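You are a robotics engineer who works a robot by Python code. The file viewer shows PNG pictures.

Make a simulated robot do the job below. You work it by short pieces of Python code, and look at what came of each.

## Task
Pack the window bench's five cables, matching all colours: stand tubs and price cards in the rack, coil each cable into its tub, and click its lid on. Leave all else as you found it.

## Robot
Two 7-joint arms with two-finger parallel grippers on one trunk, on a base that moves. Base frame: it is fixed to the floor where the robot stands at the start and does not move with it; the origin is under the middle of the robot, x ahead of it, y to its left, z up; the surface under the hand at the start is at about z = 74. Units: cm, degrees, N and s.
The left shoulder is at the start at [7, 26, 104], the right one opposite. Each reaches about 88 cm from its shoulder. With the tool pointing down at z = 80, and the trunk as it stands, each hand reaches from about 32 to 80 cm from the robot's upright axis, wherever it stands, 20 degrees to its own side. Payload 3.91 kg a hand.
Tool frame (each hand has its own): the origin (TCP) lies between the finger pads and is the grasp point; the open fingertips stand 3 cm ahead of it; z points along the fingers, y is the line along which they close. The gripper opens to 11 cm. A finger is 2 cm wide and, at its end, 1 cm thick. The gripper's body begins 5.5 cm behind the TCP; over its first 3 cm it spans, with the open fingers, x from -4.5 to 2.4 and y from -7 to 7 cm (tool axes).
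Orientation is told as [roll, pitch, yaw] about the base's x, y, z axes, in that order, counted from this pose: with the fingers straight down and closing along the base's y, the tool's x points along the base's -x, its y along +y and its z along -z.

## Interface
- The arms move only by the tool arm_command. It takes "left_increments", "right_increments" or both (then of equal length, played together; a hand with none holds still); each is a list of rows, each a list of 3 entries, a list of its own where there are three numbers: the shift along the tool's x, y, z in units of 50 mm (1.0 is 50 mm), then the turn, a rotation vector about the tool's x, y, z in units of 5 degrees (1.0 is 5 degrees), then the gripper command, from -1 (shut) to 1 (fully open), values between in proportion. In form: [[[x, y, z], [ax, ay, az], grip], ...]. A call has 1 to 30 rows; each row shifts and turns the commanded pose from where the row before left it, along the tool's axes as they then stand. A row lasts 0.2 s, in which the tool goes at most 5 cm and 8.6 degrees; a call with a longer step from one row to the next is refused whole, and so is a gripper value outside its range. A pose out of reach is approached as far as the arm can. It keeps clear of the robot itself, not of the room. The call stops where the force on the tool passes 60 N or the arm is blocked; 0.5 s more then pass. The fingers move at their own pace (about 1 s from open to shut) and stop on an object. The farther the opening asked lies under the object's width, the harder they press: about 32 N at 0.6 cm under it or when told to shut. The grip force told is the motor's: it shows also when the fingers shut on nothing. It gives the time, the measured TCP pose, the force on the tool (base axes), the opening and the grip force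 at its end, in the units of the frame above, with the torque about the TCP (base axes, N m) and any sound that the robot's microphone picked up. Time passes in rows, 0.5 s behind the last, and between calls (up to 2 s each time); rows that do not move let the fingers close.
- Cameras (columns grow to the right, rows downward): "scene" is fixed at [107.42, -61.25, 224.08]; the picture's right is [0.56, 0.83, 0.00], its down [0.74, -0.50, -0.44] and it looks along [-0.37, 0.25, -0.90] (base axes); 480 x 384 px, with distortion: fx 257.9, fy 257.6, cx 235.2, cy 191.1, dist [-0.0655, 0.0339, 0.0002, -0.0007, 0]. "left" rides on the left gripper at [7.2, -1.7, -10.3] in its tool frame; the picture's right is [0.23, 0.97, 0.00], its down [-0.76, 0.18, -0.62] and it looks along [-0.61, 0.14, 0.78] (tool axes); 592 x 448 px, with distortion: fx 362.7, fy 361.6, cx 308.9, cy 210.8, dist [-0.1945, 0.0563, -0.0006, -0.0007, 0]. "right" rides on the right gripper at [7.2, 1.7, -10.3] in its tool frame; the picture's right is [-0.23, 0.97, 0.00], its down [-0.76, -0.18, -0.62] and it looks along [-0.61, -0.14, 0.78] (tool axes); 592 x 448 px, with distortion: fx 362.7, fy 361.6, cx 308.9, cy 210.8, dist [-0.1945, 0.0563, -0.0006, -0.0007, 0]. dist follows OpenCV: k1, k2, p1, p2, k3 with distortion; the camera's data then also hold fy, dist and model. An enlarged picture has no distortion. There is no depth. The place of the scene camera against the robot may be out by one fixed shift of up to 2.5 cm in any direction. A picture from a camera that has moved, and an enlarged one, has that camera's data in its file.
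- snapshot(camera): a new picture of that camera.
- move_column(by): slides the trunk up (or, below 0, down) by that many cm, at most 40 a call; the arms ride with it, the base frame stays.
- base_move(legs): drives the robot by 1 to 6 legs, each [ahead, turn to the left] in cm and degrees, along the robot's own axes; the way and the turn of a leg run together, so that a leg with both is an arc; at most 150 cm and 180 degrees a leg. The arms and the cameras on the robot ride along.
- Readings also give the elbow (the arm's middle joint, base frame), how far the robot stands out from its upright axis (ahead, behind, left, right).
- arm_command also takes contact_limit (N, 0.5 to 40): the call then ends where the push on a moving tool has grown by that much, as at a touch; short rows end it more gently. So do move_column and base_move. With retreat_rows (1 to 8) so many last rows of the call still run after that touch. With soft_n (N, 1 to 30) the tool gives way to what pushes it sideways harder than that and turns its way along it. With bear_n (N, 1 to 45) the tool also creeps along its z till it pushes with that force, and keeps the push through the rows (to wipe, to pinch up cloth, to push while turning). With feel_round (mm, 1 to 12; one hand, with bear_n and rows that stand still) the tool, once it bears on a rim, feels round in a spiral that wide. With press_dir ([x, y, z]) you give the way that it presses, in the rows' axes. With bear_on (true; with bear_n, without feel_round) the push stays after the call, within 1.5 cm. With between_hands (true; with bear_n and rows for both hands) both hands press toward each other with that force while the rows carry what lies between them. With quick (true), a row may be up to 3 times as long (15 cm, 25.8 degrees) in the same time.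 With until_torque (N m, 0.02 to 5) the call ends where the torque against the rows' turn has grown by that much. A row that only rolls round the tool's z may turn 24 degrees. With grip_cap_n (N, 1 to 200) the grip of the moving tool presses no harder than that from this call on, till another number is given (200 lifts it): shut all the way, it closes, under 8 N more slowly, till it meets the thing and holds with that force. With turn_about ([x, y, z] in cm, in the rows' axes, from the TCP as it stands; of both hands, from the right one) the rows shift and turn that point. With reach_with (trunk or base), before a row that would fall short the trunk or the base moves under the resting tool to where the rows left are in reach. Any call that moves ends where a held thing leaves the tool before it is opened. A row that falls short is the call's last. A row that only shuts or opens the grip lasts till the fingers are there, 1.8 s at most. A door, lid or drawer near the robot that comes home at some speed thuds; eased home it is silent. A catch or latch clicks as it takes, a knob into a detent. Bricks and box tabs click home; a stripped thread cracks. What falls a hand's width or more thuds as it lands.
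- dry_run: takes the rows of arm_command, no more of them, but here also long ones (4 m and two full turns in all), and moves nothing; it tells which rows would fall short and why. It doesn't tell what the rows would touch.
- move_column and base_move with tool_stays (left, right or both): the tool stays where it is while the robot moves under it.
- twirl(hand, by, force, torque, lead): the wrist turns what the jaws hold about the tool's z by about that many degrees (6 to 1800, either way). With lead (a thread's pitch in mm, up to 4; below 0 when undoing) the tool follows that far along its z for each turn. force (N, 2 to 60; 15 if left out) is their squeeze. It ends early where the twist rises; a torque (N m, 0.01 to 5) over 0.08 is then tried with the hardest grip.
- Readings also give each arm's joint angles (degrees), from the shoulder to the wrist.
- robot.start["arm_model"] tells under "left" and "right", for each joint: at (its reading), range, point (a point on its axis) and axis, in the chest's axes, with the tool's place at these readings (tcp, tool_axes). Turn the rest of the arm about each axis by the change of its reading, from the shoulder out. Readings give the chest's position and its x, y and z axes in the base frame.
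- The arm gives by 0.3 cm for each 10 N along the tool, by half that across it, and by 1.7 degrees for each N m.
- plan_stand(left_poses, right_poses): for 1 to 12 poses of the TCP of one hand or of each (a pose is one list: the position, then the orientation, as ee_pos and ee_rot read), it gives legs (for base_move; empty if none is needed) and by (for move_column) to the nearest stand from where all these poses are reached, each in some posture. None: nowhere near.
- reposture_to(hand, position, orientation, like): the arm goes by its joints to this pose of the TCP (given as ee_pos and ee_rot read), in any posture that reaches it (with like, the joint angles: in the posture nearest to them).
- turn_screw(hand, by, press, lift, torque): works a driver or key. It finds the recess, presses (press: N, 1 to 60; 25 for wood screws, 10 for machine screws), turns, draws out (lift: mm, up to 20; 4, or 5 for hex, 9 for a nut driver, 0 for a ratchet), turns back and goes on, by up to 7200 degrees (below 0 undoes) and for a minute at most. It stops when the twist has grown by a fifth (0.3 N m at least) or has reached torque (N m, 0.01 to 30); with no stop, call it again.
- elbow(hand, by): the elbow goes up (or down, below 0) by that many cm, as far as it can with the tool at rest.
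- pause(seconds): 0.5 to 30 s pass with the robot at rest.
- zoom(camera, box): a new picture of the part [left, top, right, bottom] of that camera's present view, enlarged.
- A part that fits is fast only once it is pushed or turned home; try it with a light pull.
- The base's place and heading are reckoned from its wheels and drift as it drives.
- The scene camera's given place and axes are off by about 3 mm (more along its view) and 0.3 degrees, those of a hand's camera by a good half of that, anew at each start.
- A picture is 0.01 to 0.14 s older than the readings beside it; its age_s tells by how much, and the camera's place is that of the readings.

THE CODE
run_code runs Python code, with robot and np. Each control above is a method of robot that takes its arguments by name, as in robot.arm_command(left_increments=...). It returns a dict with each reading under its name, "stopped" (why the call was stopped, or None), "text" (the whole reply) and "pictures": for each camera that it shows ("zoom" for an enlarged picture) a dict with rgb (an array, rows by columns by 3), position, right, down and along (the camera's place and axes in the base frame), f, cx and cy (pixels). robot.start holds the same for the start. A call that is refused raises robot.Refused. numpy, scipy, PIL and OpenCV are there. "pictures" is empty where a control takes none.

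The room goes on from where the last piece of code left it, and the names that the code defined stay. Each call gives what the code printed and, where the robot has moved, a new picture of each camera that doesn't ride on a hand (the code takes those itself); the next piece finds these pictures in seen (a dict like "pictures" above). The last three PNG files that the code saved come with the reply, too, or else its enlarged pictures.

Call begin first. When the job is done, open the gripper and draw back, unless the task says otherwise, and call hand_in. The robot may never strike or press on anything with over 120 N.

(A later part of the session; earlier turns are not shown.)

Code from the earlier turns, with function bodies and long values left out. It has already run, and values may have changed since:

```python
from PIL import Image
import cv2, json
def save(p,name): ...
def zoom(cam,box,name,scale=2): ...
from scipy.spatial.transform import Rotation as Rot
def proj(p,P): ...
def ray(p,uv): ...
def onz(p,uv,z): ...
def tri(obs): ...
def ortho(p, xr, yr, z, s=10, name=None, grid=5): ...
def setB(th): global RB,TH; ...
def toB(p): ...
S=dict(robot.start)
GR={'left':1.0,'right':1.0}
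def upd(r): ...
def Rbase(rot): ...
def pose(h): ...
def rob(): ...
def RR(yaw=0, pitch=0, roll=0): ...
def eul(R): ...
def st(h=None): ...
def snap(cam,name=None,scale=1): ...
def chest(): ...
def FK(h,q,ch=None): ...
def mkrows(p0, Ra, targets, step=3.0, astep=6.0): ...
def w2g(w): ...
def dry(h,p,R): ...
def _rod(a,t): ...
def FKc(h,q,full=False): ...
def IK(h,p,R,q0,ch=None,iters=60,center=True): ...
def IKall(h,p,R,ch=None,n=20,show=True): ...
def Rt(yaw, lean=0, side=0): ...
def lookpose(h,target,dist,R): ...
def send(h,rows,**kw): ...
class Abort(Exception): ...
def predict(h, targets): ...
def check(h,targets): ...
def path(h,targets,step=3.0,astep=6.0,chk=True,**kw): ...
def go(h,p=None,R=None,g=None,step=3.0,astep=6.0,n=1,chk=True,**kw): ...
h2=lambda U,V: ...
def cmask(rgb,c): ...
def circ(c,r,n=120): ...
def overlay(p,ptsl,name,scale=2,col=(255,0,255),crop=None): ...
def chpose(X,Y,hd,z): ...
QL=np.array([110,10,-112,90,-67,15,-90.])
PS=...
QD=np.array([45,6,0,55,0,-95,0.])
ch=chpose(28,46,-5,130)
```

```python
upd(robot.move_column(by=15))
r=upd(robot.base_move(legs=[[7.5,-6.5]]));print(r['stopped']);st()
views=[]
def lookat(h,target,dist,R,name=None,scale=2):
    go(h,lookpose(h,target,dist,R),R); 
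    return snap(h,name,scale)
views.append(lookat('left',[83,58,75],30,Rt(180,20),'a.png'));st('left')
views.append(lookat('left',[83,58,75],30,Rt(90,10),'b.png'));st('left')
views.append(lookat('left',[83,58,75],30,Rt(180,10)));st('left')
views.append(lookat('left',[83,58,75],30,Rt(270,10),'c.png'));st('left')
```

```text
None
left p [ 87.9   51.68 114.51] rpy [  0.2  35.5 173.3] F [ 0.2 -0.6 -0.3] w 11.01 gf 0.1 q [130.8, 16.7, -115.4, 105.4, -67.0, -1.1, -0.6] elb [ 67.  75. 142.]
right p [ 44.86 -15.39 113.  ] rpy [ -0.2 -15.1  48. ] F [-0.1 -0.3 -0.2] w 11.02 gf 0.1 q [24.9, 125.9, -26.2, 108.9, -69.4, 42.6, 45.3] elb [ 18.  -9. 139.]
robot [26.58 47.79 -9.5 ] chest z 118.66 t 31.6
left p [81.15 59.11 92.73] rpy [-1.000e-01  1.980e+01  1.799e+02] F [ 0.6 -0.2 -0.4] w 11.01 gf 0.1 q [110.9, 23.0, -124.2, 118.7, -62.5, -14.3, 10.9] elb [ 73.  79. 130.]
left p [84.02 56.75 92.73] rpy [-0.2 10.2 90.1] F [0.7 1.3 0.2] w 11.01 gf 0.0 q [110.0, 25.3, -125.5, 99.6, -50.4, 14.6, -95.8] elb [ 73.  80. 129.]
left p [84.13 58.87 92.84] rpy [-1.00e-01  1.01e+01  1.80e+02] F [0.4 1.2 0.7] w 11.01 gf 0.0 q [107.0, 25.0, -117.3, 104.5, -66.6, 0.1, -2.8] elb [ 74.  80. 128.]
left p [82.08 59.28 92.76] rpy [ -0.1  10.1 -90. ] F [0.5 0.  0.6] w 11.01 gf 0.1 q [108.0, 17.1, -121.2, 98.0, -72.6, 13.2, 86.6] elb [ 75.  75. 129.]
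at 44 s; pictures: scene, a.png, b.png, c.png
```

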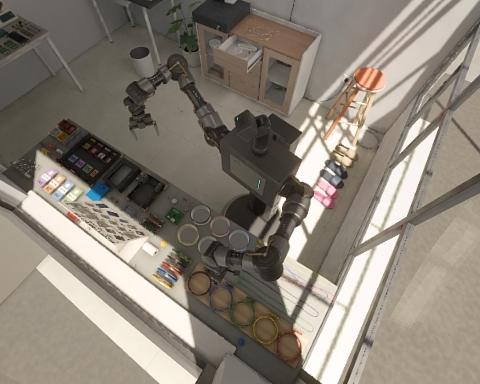

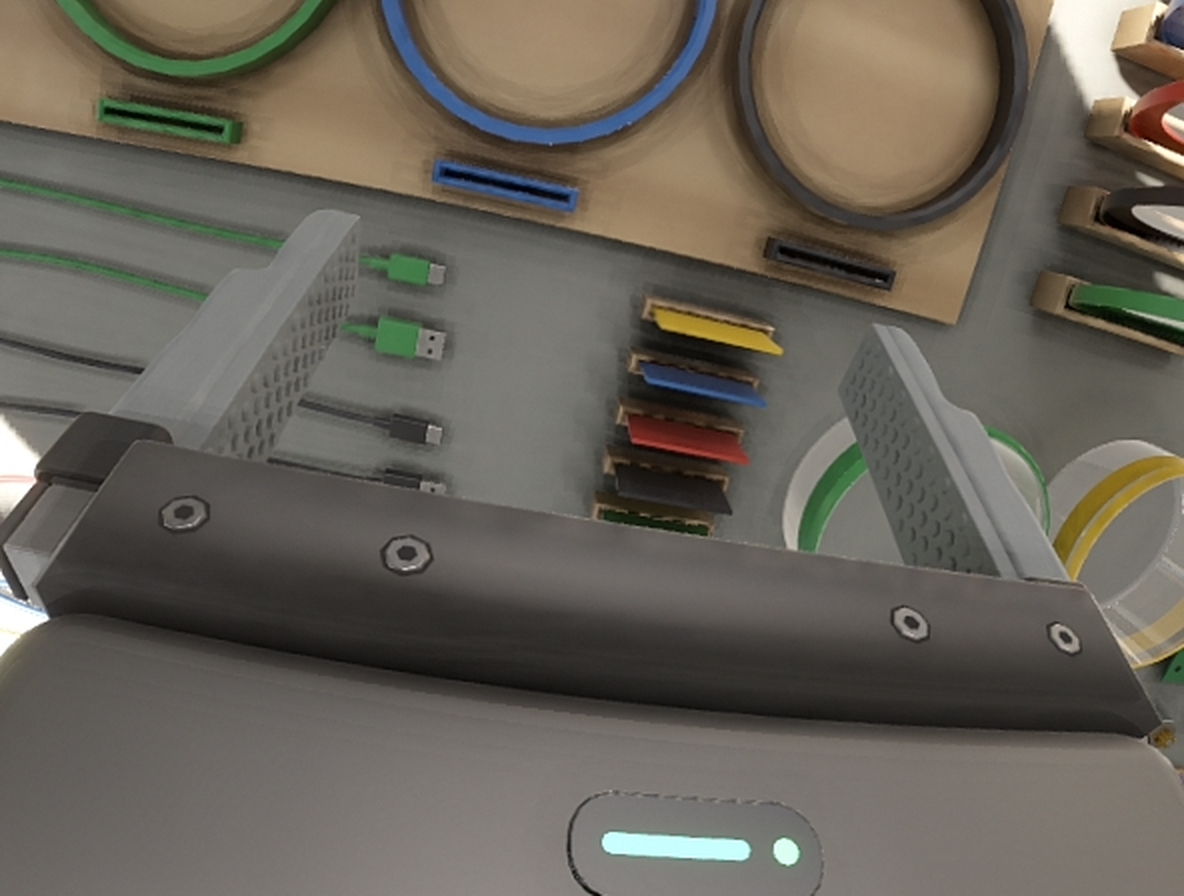

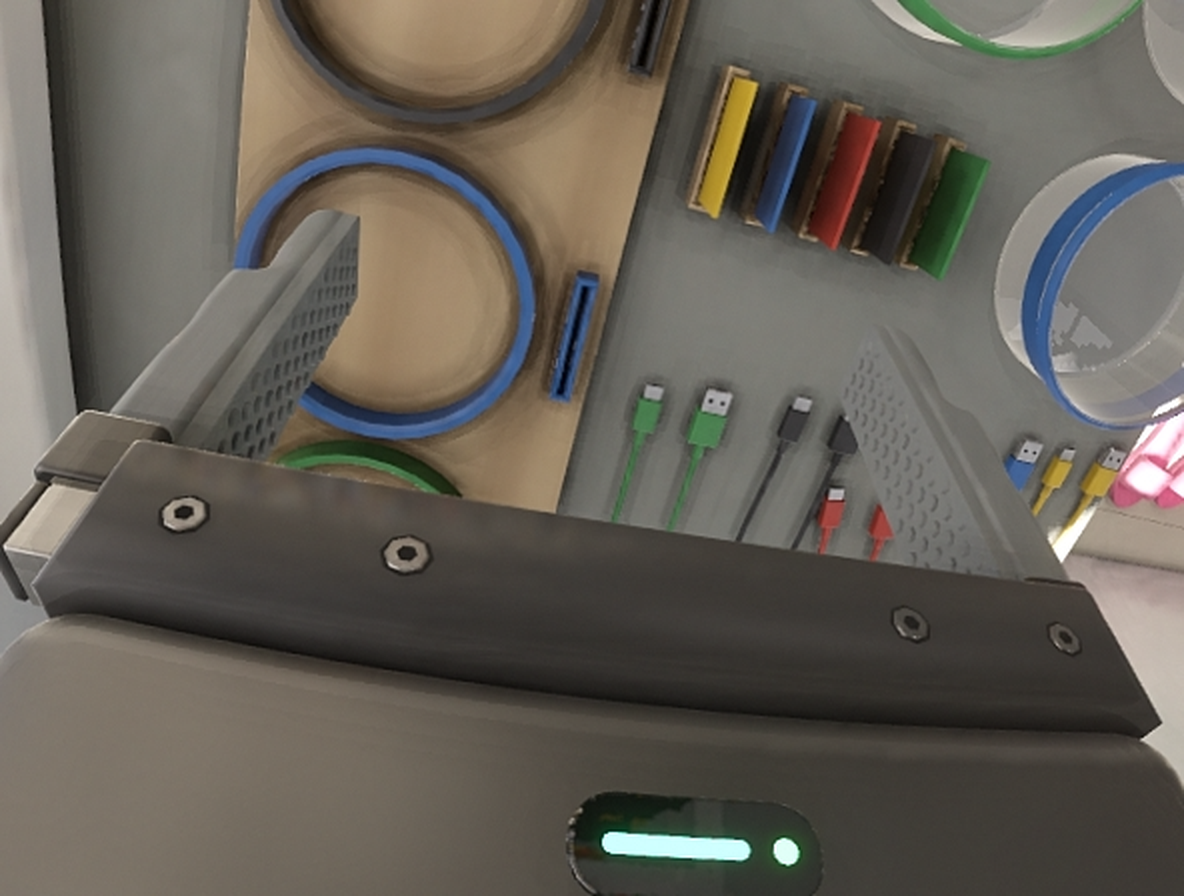

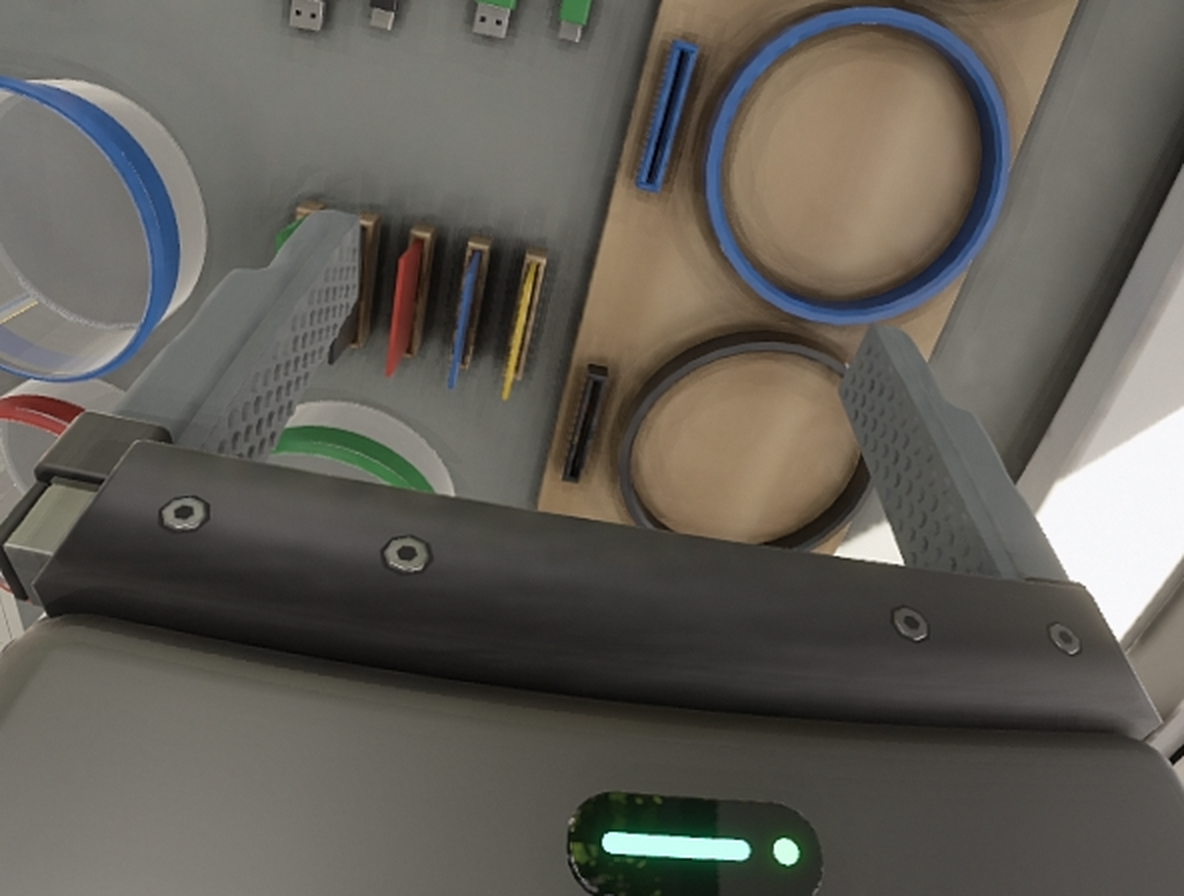

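```python
ims=[]
for v in views:
    ortho(v,(73,90),(44,72),75.1,s=25,name='t.png',grid=2); ims.append(np.array(Image.open('t.png')))
Image.fromarray(np.vstack([np.hstack(ims[:2]),np.hstack(ims[2:])])).save('a.png')
import os; os.remove('t.png')
```

```text
at 44 s; pictures: a.png
```

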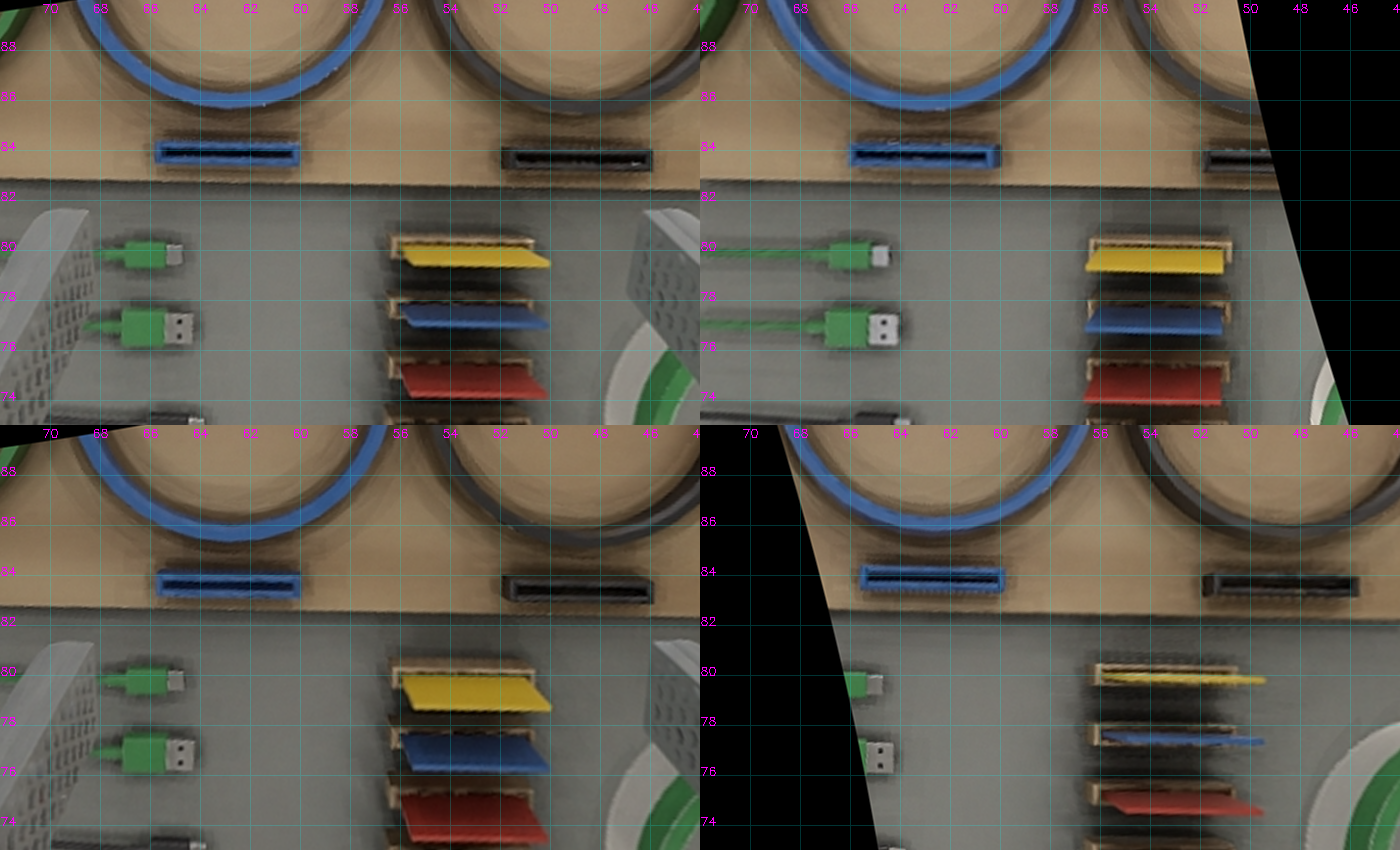

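```python
setB(np.radians(-69.3))
w1=lookat('left',[68,45,76],38,Rt(180,10));st('left')
w2=lookat('left',[70,38,76],36,Rt(110,10));st('left')
ortho(w1,(48,84),(18,66),78.3,s=25,name='a.png',grid=2)
ortho(w2,(48,84),(18,66),78.3,s=25,name='b.png',grid=2);
```

```text
left p [ 70.77  46.76 101.49] rpy [-1.000e-01  9.600e+00  1.796e+02] F [-0.6 -0.3 -0.4] w 11.01 gf 0.0 q [121.4, 4.6, -111.2, 117.1, -64.5, 11.4, 28.6] elb [ 69.  68. 138.]
left p [72.36 36.12 99.66] rpy [ -0.3  10.1 110. ] F [-0.2 -0.2  0.3] w 11.01 gf 0.0 q [118.3, -4.1, -115.4, 99.5, -50.9, 16.3, -45.2] elb [ 69.  63. 135.]
at 51 s; pictures: scene, a.png, b.png
```

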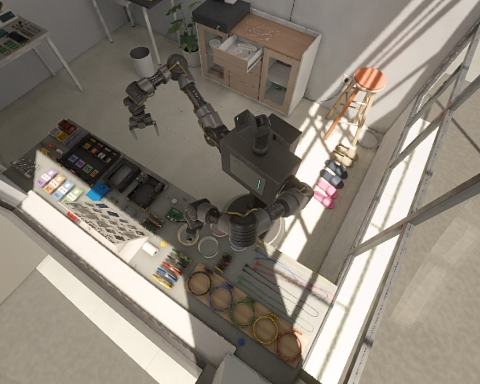

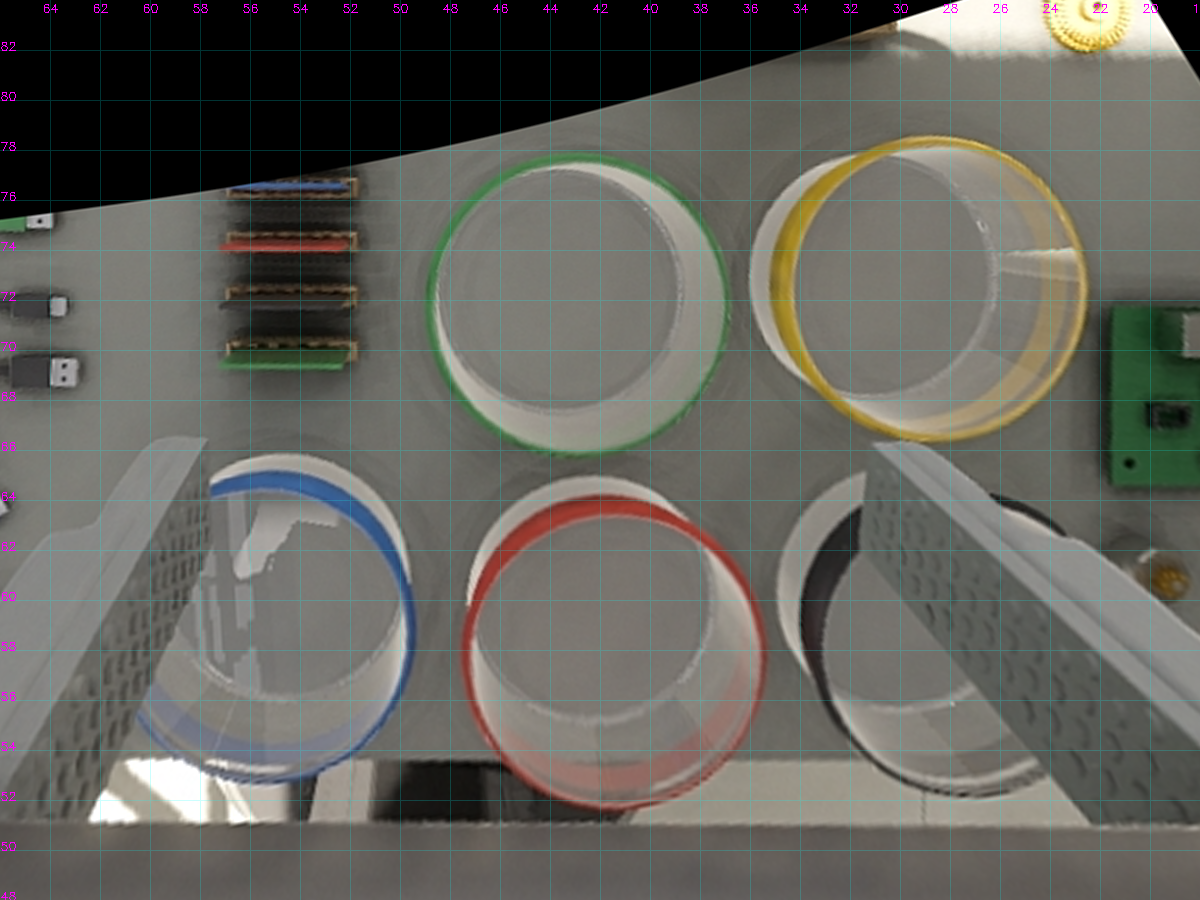

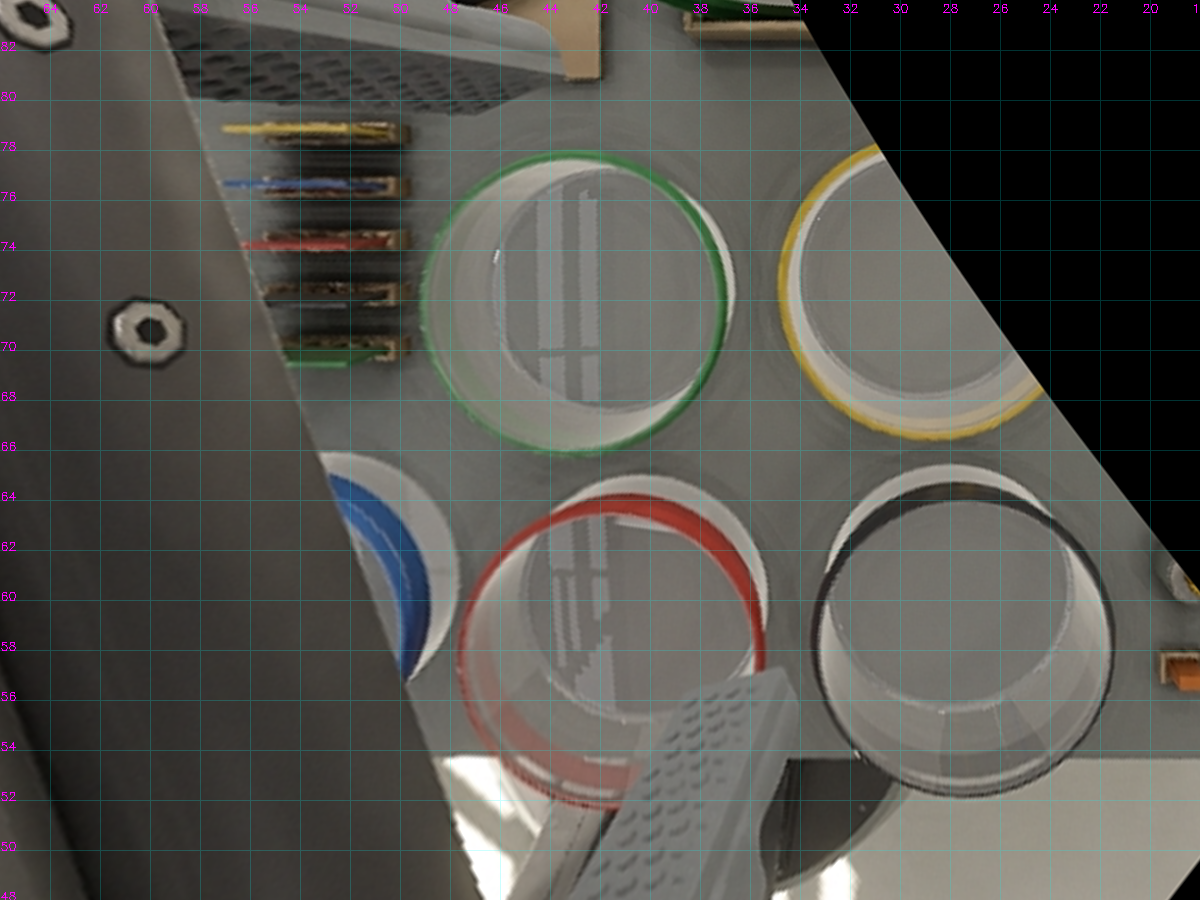

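```python
TUB={'green':(71.85,43.0),'yellow':(72.45,28.7),'red':(57.7,41.6),'black':(58.15,27.5),'blue':(58.75,55.5)}
w3=lookat('left',[88,58,75],34,Rt(180,22));st('left')
w4=lookat('left',[88,80,75],34,Rt(180,22));st('left')
w5=lookat('left',[88,96,75],34,Rt(170,24));st('left')
ortho(w3,(79,100),(40,88),75.5,s=28,name='a.png',grid=2)
ortho(w4,(79,100),(56,104),75.5,s=28,name='b.png',grid=2)
ortho(w5,(79,100),(72,120),75.5,s=28,name='c.png',grid=2);
```

```text
left p [85.32 59.37 96.59] rpy [ 1.000e-01  2.180e+01 -1.796e+02] F [-1.  -0.1  0.8] w 11.01 gf 0.0 q [115.8, 21.3, -126.1, 109.1, -59.0, -7.3, 3.0] elb [ 71.  79. 133.]
left p [85.67 81.78 96.7 ] rpy [ -0.2  22.1 179.6] F [0.  0.  0.8] w 11.01 gf 0.1 q [115.5, 57.0, -122.1, 111.2, -64.3, -10.2, -30.7] elb [ 62. 100. 127.]
Traceback (most recent call last):
  File "code17", line 6, in lookat
    go(h,lookpose(h,target,dist,R),R);
    ~~^^^^^^^^^^^^^^^^^^^^^^^^^^^^^^^
  File "code11", line 30, in go
    return path(h,[(p,R,g,n)],step,astep,chk and np.linalg.norm(p-p0)+np.linalg.norm(R-Ra)*30>4,**kw)
  File "code11", line 24, in path
    if chk: check(h,targets)
            ~~~~~^^^^^^^^^^^
  File "code11", line 22, in check
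    if eY>106: raise Abort('elbow Y %.0f'%eY)
               ^^^^^^^^^^^^^^^^^^^^^^^^^^^^^^
Abort: elbow Y 107
at 56 s; pictures: scene
```

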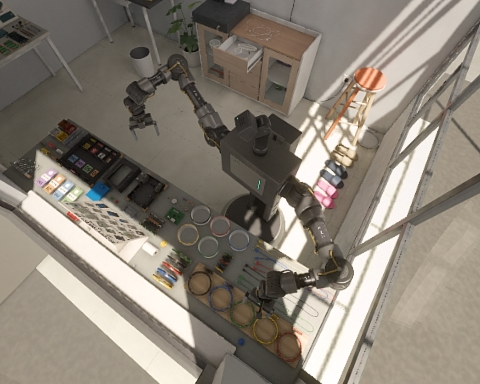

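```python
ortho(w3,(79,100),(40,88),75.5,s=28,name='a.png',grid=2)
go('left',[88,90,97],Rt(90,0));st('left')
w5=snap('left','b.png',2)
ortho(w5,(79,100),(72,120),75.5,s=28,name='c.png',grid=2);
```

```text
left p [87.8  89.71 96.91] rpy [ 0.   0.2 90.2] F [-0.2  0.2  0.4] w 11.01 gf 0.1 q [116.0, 48.6, -132.0, 78.4, -71.7, 21.1, -144.6] elb [ 65.  96. 129.]
at 60 s; pictures: scene, a.png, b.png, c.png
```

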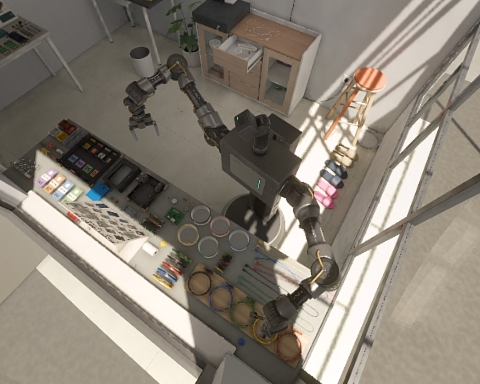

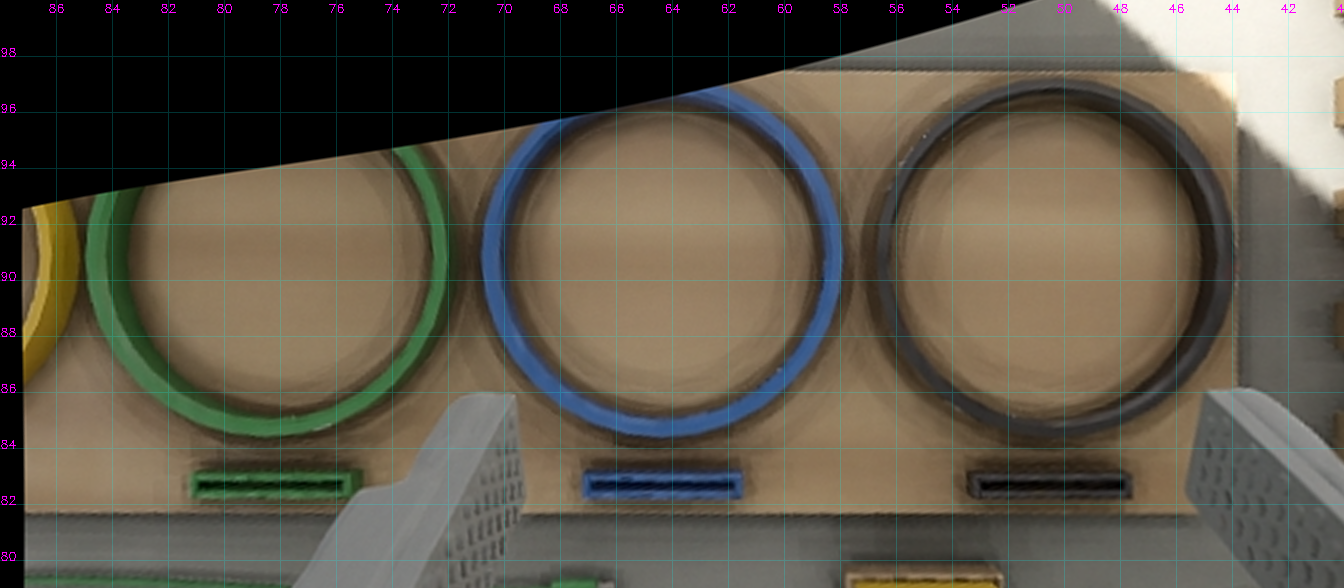

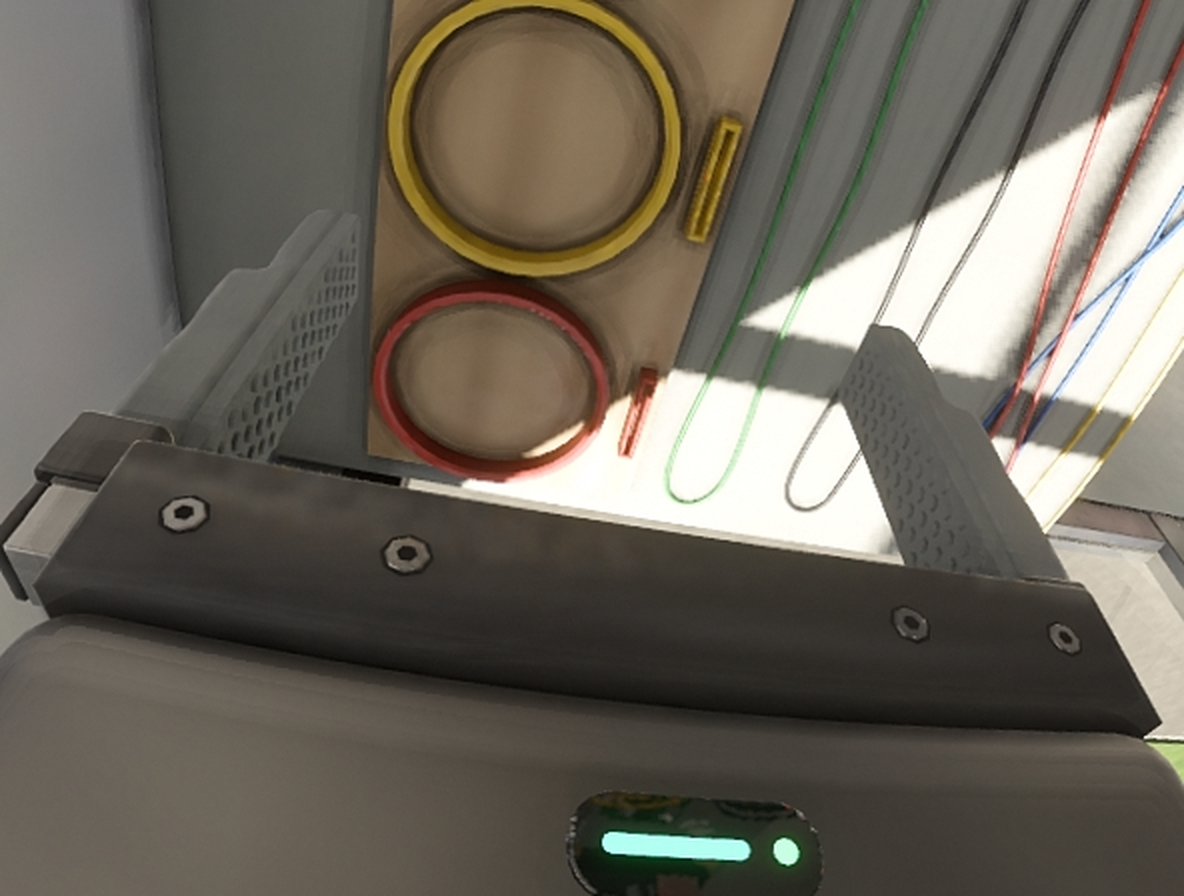

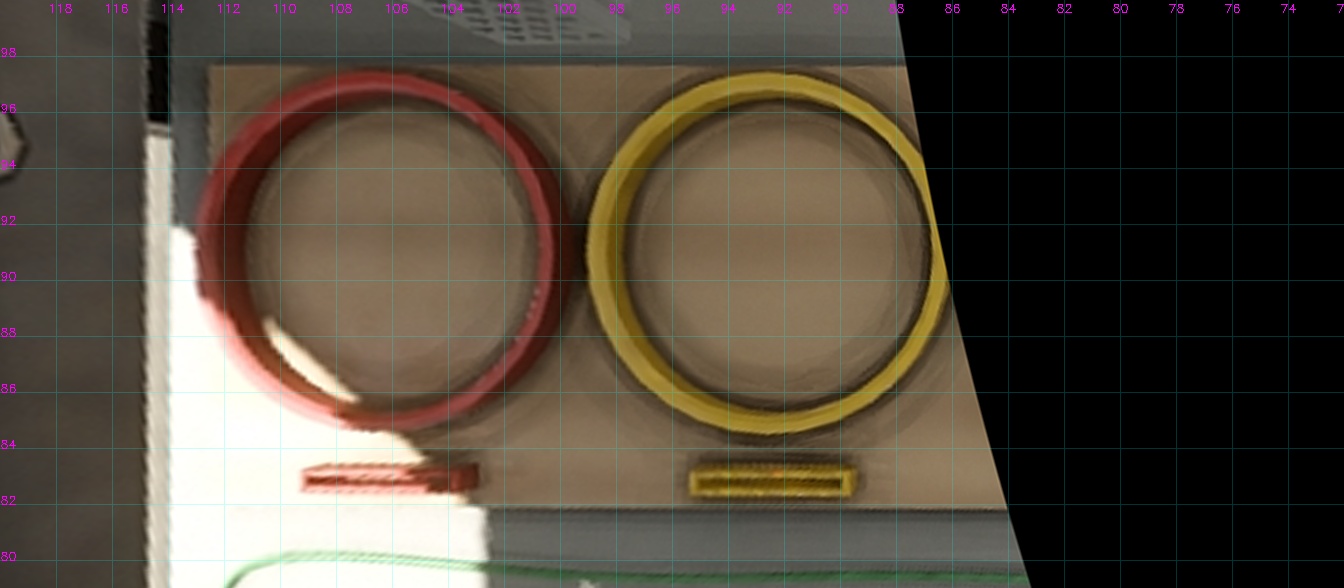

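```python
RING={'black':(90.75,50.35),'blue':(90.85,64.35),'green':(90.85,78.4),'yellow':(90.95,92.45),'red':(91.0,106.45)}
def u2(a): return np.array([np.cos(np.radians(a)),np.sin(np.radians(a))])
def tubpose(c,phi,z): return np.r_[np.array(c)+5.85*u2(phi),z],RR(phi+90)
for nm,phi in [('blue',45),('red',70),('green',135),('black',60),('yellow',120)]:
    p,R=tubpose(TUB[nm],phi,79.4);q0=QL.copy();q0[6]=phi-90;q,e,m=IK('left',p,R,q0);print(nm,np.round(q),round(e,2),round(m))
for nm,phi in [('blue',180),('red',225),('green',180),('black',180),('yellow',200)]:
  for z in(79.9,86):
    p,R=tubpose(RING[nm],phi,z);q0=QL.copy();q0[6]=phi-120;q,e,m=IK('left',p,R,q0);print(nm,np.round(q),round(e,2),round(m),np.round(FK('left',q)[2][3]))
p,R=tubpose(TUB['blue'],45,84)
path('left',[([75,62,95],RR(135),w2g(2.6)),(p,R,w2g(2.6))]);st('left')
v=snap('left');overlay(v,[circ([*TUB['blue'],78.4],6.05)],'a.png');
```

```text
blue [  86.   21. -118.  128.  -68.  -21.  -23.] 0.0 16
red [  86.   -1. -117.  117.  -67.  -15.   15.] 0.0 17
green [  87.    4. -114.  105.  -67.   -9.   63.] 0.0 17
black [  84.  -19. -112.   87.  -70.   -5.   -5.] 0.0 4
yellow [  84.  -15. -111.   75.  -69.   -0.   39.] 0.0 8
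blue [  86.   27. -110.   83.  -68.   -1.   64.] 0.0 16 [ 73.  82. 115.]
blue [  95.   28. -114.   89.  -69.    5.   69.] 0.0 15 [ 73.  83. 121.]
red [  80.   54. -103.   47.  -70.   10.   49.] 0.0 14 [ 65.  98. 114.]
red [  91.   56. -110.   54.  -74.   12.   52.] 0.0 10 [ 64.  99. 118.]
green [  84.   44. -107.   84.  -68.   -2.   48.] 0.0 16 [ 69.  93. 115.]
green [  95.   45. -113.   90.  -71.    3.   53.] 0.0 13 [ 69.  93. 120.]
black [  86.    7. -111.   69.  -68.    4.   71.] 0.0 16 [ 74.  69. 115.]
black [  94.    8. -114.   76.  -68.   10.   77.] 0.0 16 [ 74.  70. 121.]
yellow [  82.   54. -104.   74.  -69.    1.   49.] 0.0 15 [ 65.  98. 115.]
yellow [  94.   55. -111.   79.  -73.    5.   53.] 0.0 11 [ 64.  99. 119.]
left p [62.66 59.66 84.22] rpy [ 1.000e-01 -1.000e-01  1.349e+02] F [0.4 0.  0.4] w 2.57 gf 0.1 q [93.4, 20.3, -117.3, 133.7, -68.3, -15.2, -16.9] elb [ 74.  78. 120.]
at 63 s; pictures: scene, a.png
```

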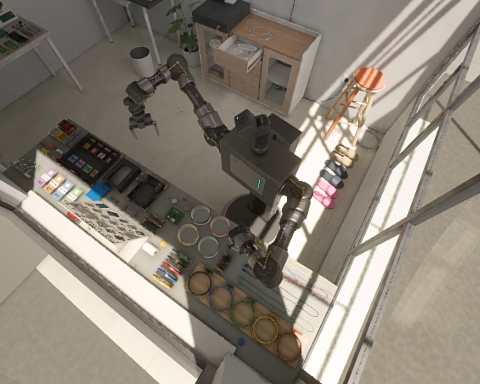

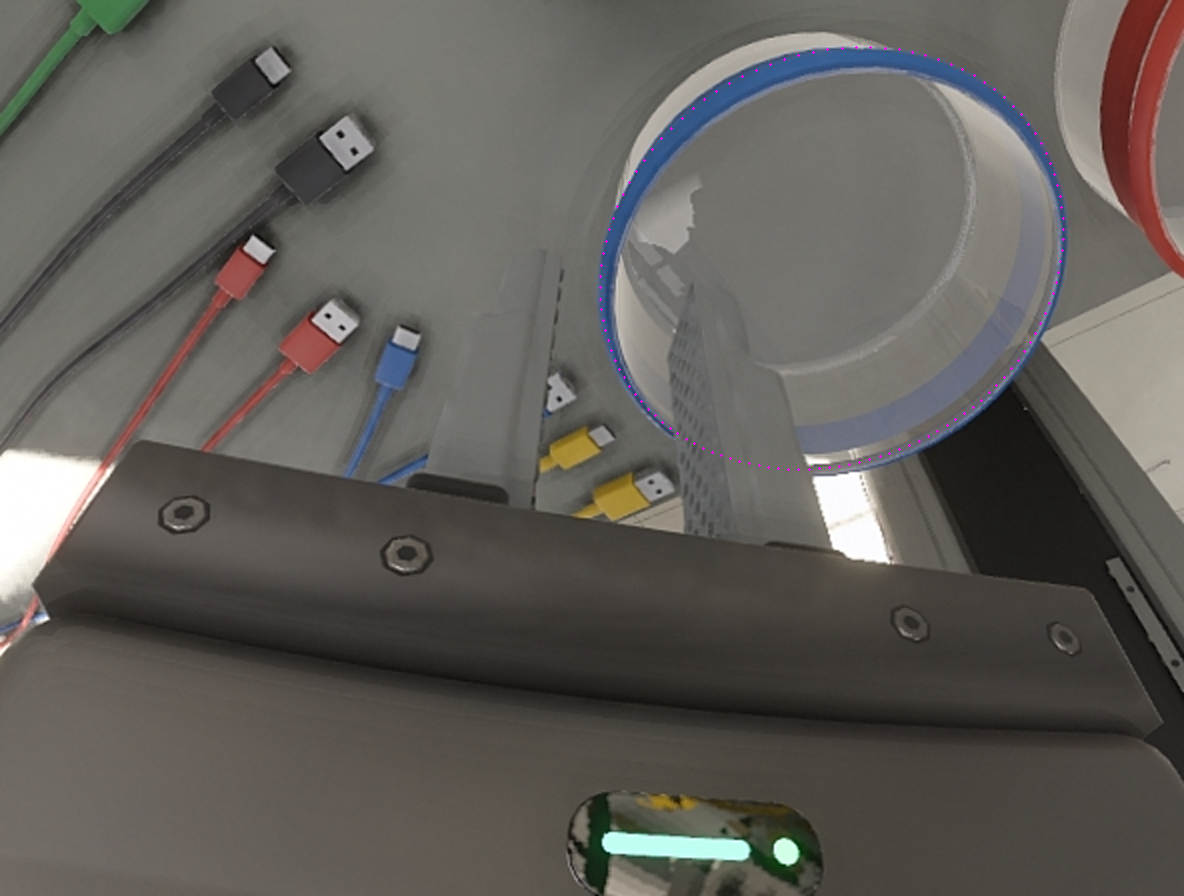

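```python
def fine(h,p,R,tol=0.06,tries=2,**kw):
    for i in range(tries):
        p0,Ra=pose(h)
        if np.linalg.norm(p0-p)<tol and np.degrees(np.linalg.norm(Rot.from_matrix(Ra.T@R).as_rotvec()))<0.3: break
        go(h,p,R,chk=False,**kw)
    return np.round(pose(h)[0]-p,2)
def grip(h,g,n=1,**kw):
    return send(h,[[[0,0,0],[0,0,0],g]]*n,**kw)
p,R=tubpose(TUB['blue'],45,79.4)
go('left',p,R,step=1.5,contact_limit=6);print(pose('left')[0]-p)
print(fine('left',p,R))
grip('left',-1,grip_cap_n=20);st('left')
va=snap('left');overlay(va,[circ([*TUB['blue'],78.4],6.05)],'a.png');
go('left',p+[0,0,4],R,step=1);st('left')
vb=snap('left');P,Rr=pose('left');c=P+Rr@np.array([0,5.85,1.0]);overlay(vb,[circ(c,6.05)],'b.png');
```

```text
[ 0.25982897  0.05629096 -0.29      ]
[ 0.11 -0.07  0.05]
left p [63.   59.51 79.48] rpy [  0.3  -0.2 134.8] F [ 0.9 -0.1  1.5] w 0.7 gf 20.7 q [88.8, 20.0, -120.0, 128.9, -65.9, -19.2, -21.7] elb [ 74.  78. 116.]
left p [62.74 59.57 83.34] rpy [ -0.4   0.  135.4] F [-0.8  0.2 -0.8] w 0.69 gf 20.6 q [92.8, 19.5, -118.3, 133.3, -68.0, -16.5, -16.2] elb [ 74.  78. 119.]
at 70 s; pictures: scene, a.png, b.png
```

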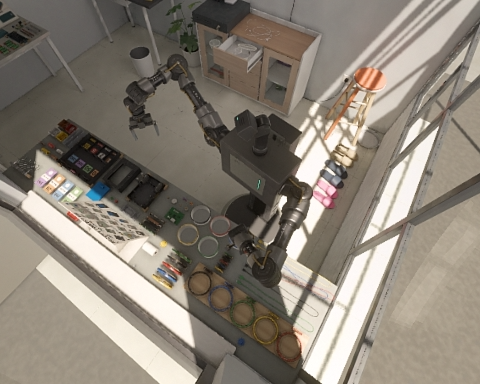

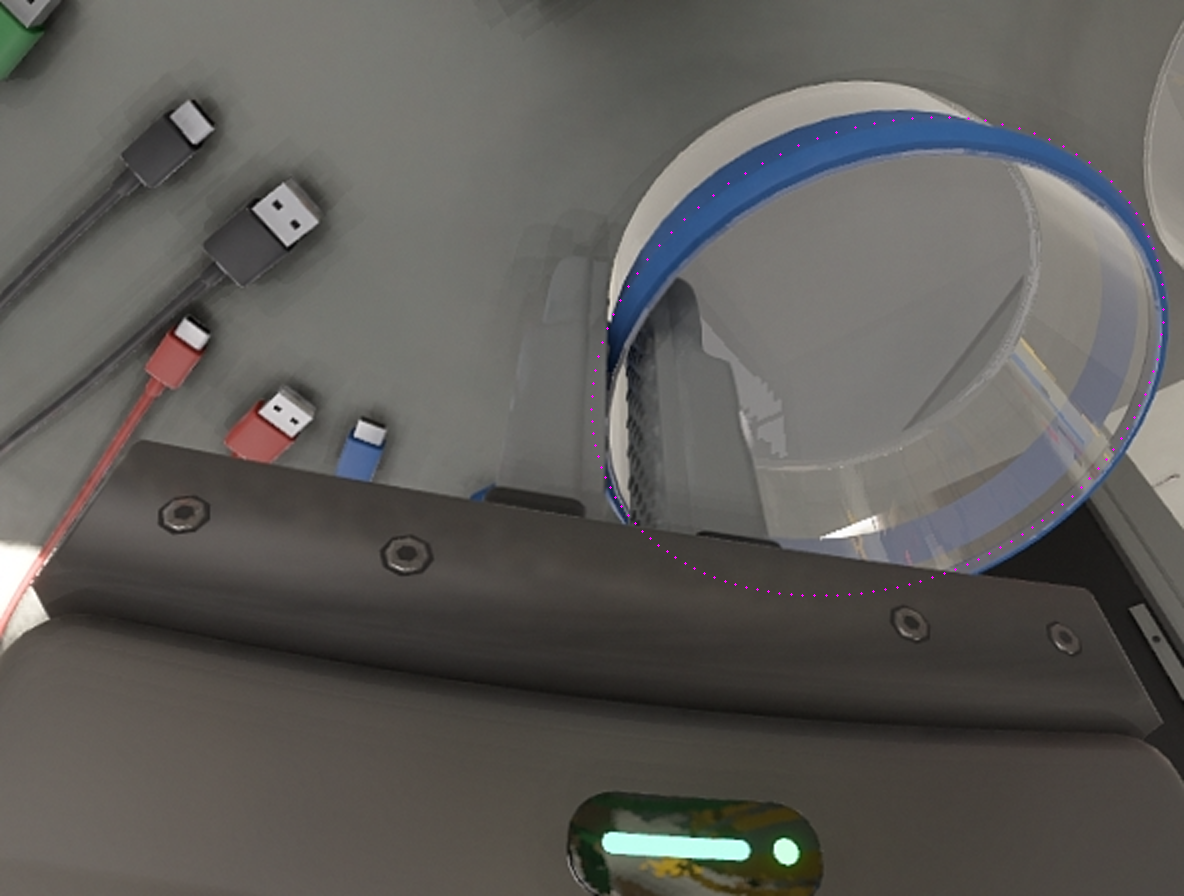

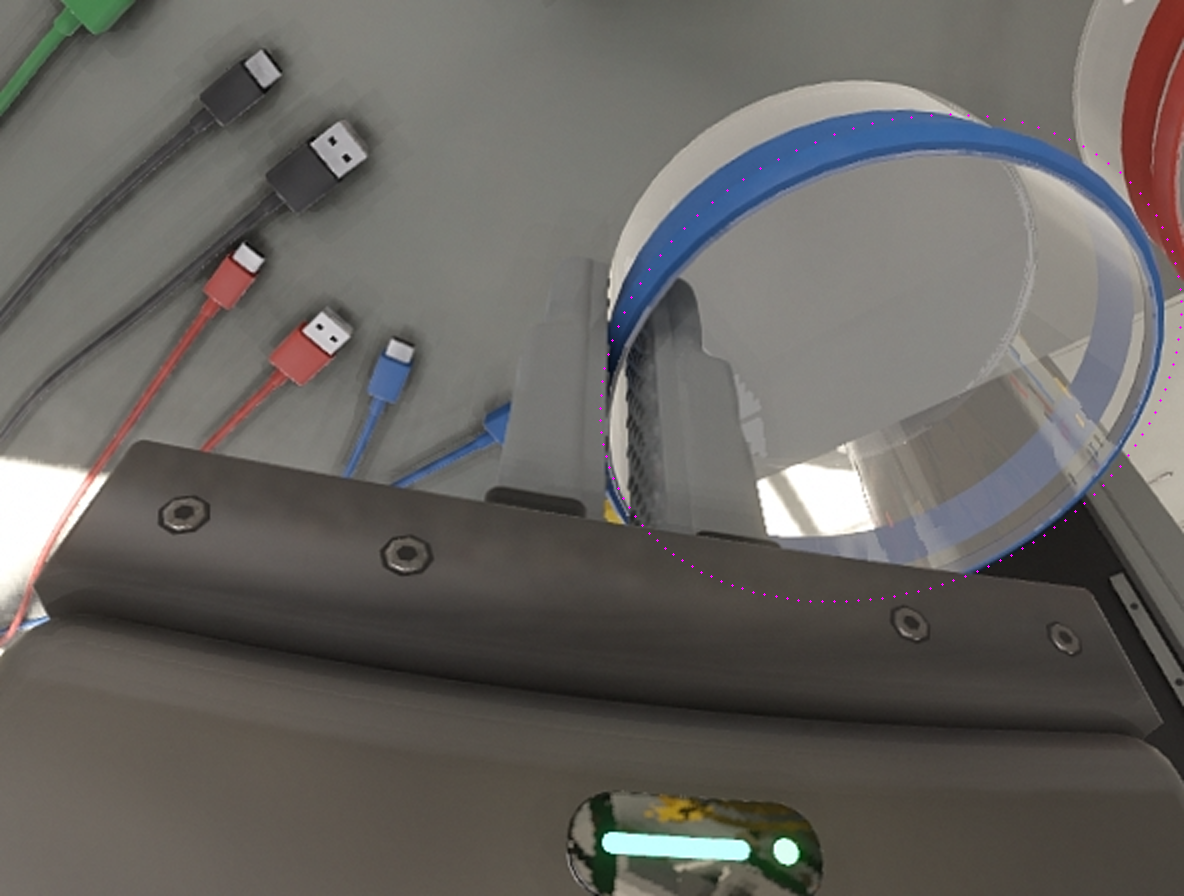

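```python
ref=snap('left');P0=pose('left')[0]
def shift(a,b,box):
    A=cv2.cvtColor(a['rgb'],cv2.COLOR_RGB2GRAY)[box[1]:box[3],box[0]:box[2]].astype(np.float32);B=cv2.cvtColor(b['rgb'],cv2.COLOR_RGB2GRAY)[box[1]:box[3],box[0]:box[2]].astype(np.float32)
    return np.round(cv2.phaseCorrelate(A,B,cv2.createHanningWindow(A.shape[::-1],cv2.CV_32F))[0],2)
for d in ([0.2,0,0],[0,0.2,0],[0,0,-0.2],[-0.2,0,0],[0,-0.2,0],[0,0,0]):
    d=np.array(d,float)
    send('left',[[list(d),[0,0,0],-1],[list(-d),[0,0,0],-1]])
    v=snap('left');P,Rr=pose('left')
    X=onz(ref,[140,100],73.8)
    print(d,np.round(P-P0,2),np.round(eul(Rr),1),'img shift',shift(ref,v,(50,10,250,210)),'pred',np.round(proj(v,X)[0]-[140,100],2))
```

```text
[0.2 0.  0. ] [0.02 0.02 0.05] [-4.000e-01  1.000e-01  1.354e+02] img shift [1.59 0.32] pred [ 0.55 -0.72]
[0.  0.2 0. ] [ 0.01  0.07 -0.09] [ -0.4   0.  135.4] img shift [-0.41 -0.39] pred [0.19 0.03]
[ 0.   0.  -0.2] [-0.09  0.11 -0.02] [ -0.4   0.  135.4] img shift [ 1.33 -0.52] pred [ 2.64 -0.74]
[-0.2  0.   0. ] [-0.06  0.04 -0.05] [ -0.4   0.  135.4] img shift [0.57 0.87] pred [1.91 0.33]
[ 0.  -0.2  0. ] [ 0.06 -0.06  0.15] [ -0.4   0.  135.4] img shift [0.17 0.82] pred [0.63 0.93]
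[0. 0. 0.] [ 0.05 -0.05  0.15] [ -0.4   0.  135.4] img shift [0.07 0.71] pred [0.45 0.94]
at 75 s; pictures: scene
```

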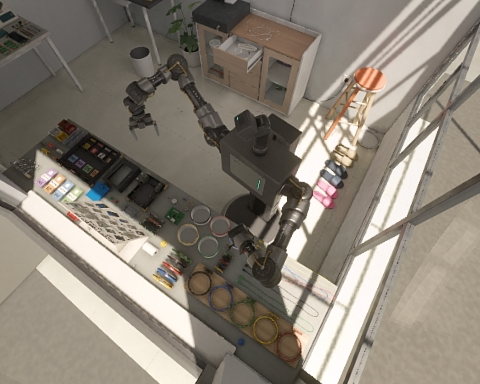

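```python
CMD={}
def resync(h): CMD[h]=pose(h)
def cmd(h):
    if h not in CMD: resync(h)
    p,R=pose(h);c,C=CMD[h]
    if np.linalg.norm(p-c)>1.2 or np.degrees(np.linalg.norm(Rot.from_matrix(C.T@R).as_rotvec()))>4: resync(h)
    return CMD[h]
def integ(h,rows):
    p,R=CMD[h];p=p.copy()
    for s,a,g in rows:
        p=p+R@(np.array(s)*5);R=R@Rot.from_rotvec(np.radians(np.array(a)*5)).as_matrix()
    CMD[h]=(p,R)
def blend(h,k=0.25):
    p,R=pose(h);c,C=CMD[h]
    if np.linalg.norm(S[h+'_ft_force'])<4:
        CMD[h]=(c+k*(p-c),C@Rot.from_rotvec(k*Rot.from_matrix(C.T@R).as_rotvec()).as_matrix())
SKIP=('t:','left_','right_','trunk travel','robot x','stands out','chest ','left joints allow','right joints allow')
def notes(r):
    extra=[l for l in r['text'].split('\n') if not any(l.startswith(k) for k in SKIP)]
    if extra: print('  >>',' | '.join(extra))
    return extra
def send(h,rows,**kw):
    r=None
    for i in range(0,len(rows),30):
        cmd(h);rr=rows[i:i+30]
        r=upd(robot.arm_command(**{h+'_increments':rr},**kw))
        GR[h]=rr[-1][2];ex=notes(r)
        if r['stopped'] or any('out of reach' in e for e in ex) or any(k in kw for k in('soft_n','bear_n','turn_about','reach_with')): resync(h)
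        else:
            integ(h,rr)
            if np.abs(np.array([x[0]+x[1] for x in rr])).sum()>0.05: blend(h)
        if r['stopped']: print('  STOPPED',r['stopped']); break
    return r
def path(h,targets,step=3.0,astep=6.0,chk=True,**kw):
    if chk: check(h,targets)
    p0,Ra=cmd(h)
    return send(h,mkrows(p0,Ra,targets,step,astep),**kw)
def go(h,p=None,R=None,g=None,step=3.0,astep=6.0,n=1,chk=True,**kw):
    p0,Ra=cmd(h)
    p=p0 if p is None else np.array(p,float); R=Ra if R is None else R; g=GR[h] if g is None else g
    return path(h,[(p,R,g,n)],step,astep,chk and np.linalg.norm(p-p0)+np.linalg.norm(R-Ra)*30>4,**kw)
def rel(h,d,**kw): return go(h,cmd(h)[0]+np.array(d,float),**kw)
def column(by,**kw):
    r=upd(robot.move_column(by=by,**kw));notes(r);resync('left');resync('right');return r
def drive(legs,**kw):
    r=upd(robot.base_move(legs=legs,**kw));notes(r);resync('left');resync('right');print('robot',rob(),r['stopped']);return r
def placepose(nm,phi,z,off=(0,5.7)):
    R=RR(phi+90);return np.r_[RING[nm],z]-R@np.array([off[0],off[1],0]),R
p,R=placepose('blue',180,87)
path('left',[(cmd('left')[0]+[0,0,4],cmd('left')[1],-1),(p,R,-1),(p+[0,0,-4.7],R,-1)],astep=8);st('left')
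v=snap('left');P,Rr=cmd('left');c=P+Rr@np.array([0,5.7,1.0])
overlay(v,[circ(c,6.05),circ(c-[0,0,4.9],5.75),circ([*RING['blue'],75.5],6.45)],'a.png');
```

```text
left p [85.14 64.33 81.98] rpy [  0.1  -0.3 -90.1] F [-0.5 -0.2  0.2] w 0.69 gf 20.7 q [89.6, 27.5, -112.1, 84.9, -67.4, 1.6, 66.1] elb [ 73.  83. 118.]
at 79 s; pictures: scene, a.png
```

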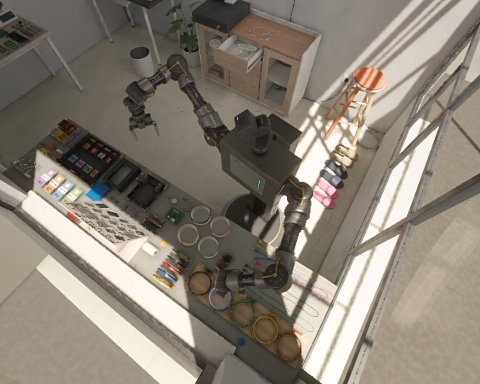

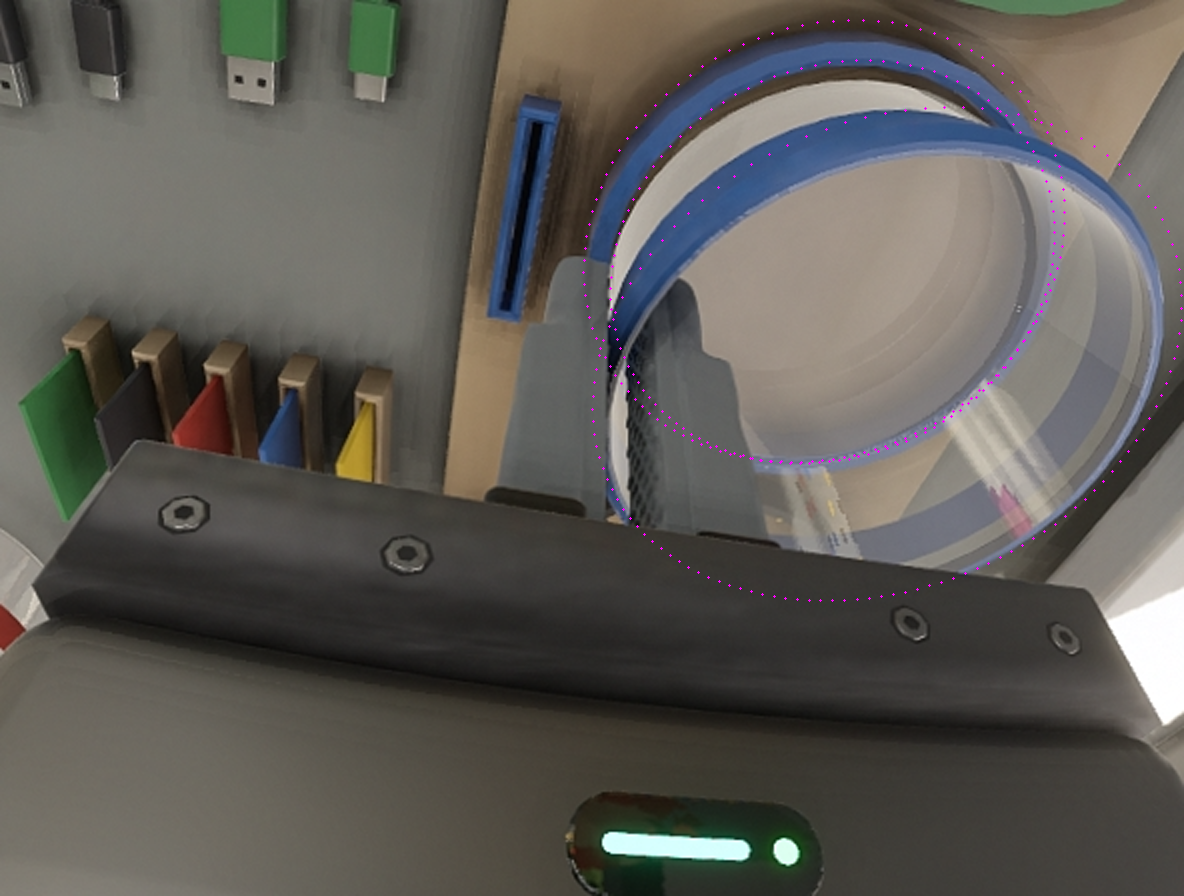

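```python
print(cmd('left')[0])
go('left',[p[0],p[1],79.3],R,step=0.4,contact_limit=4);st('left')
v=snap('left','a.png',2)
```

```text
[85.14857349 64.34406983 82.22      ]
  >> stopped in row 8 (left hand): the force on the tool changed by as much as was asked; the commanded pose now lies on the row's line, as far along as the tool got
  STOPPED stopped in row 8 (left hand): the force on the tool changed by as much as was asked; the commanded pose now lies on the row's line, as far along as the tool got
left p [85.12 64.34 80.3 ] rpy [  0.6  -0.2 -90.2] F [ 0.6 -0.7  2.4] w 0.7 gf 20.3 q [87.5, 27.3, -112.3, 83.8, -66.0, -0.2, 65.2] elb [ 73.  82. 116.]
at 81 s; pictures: scene, a.png
```

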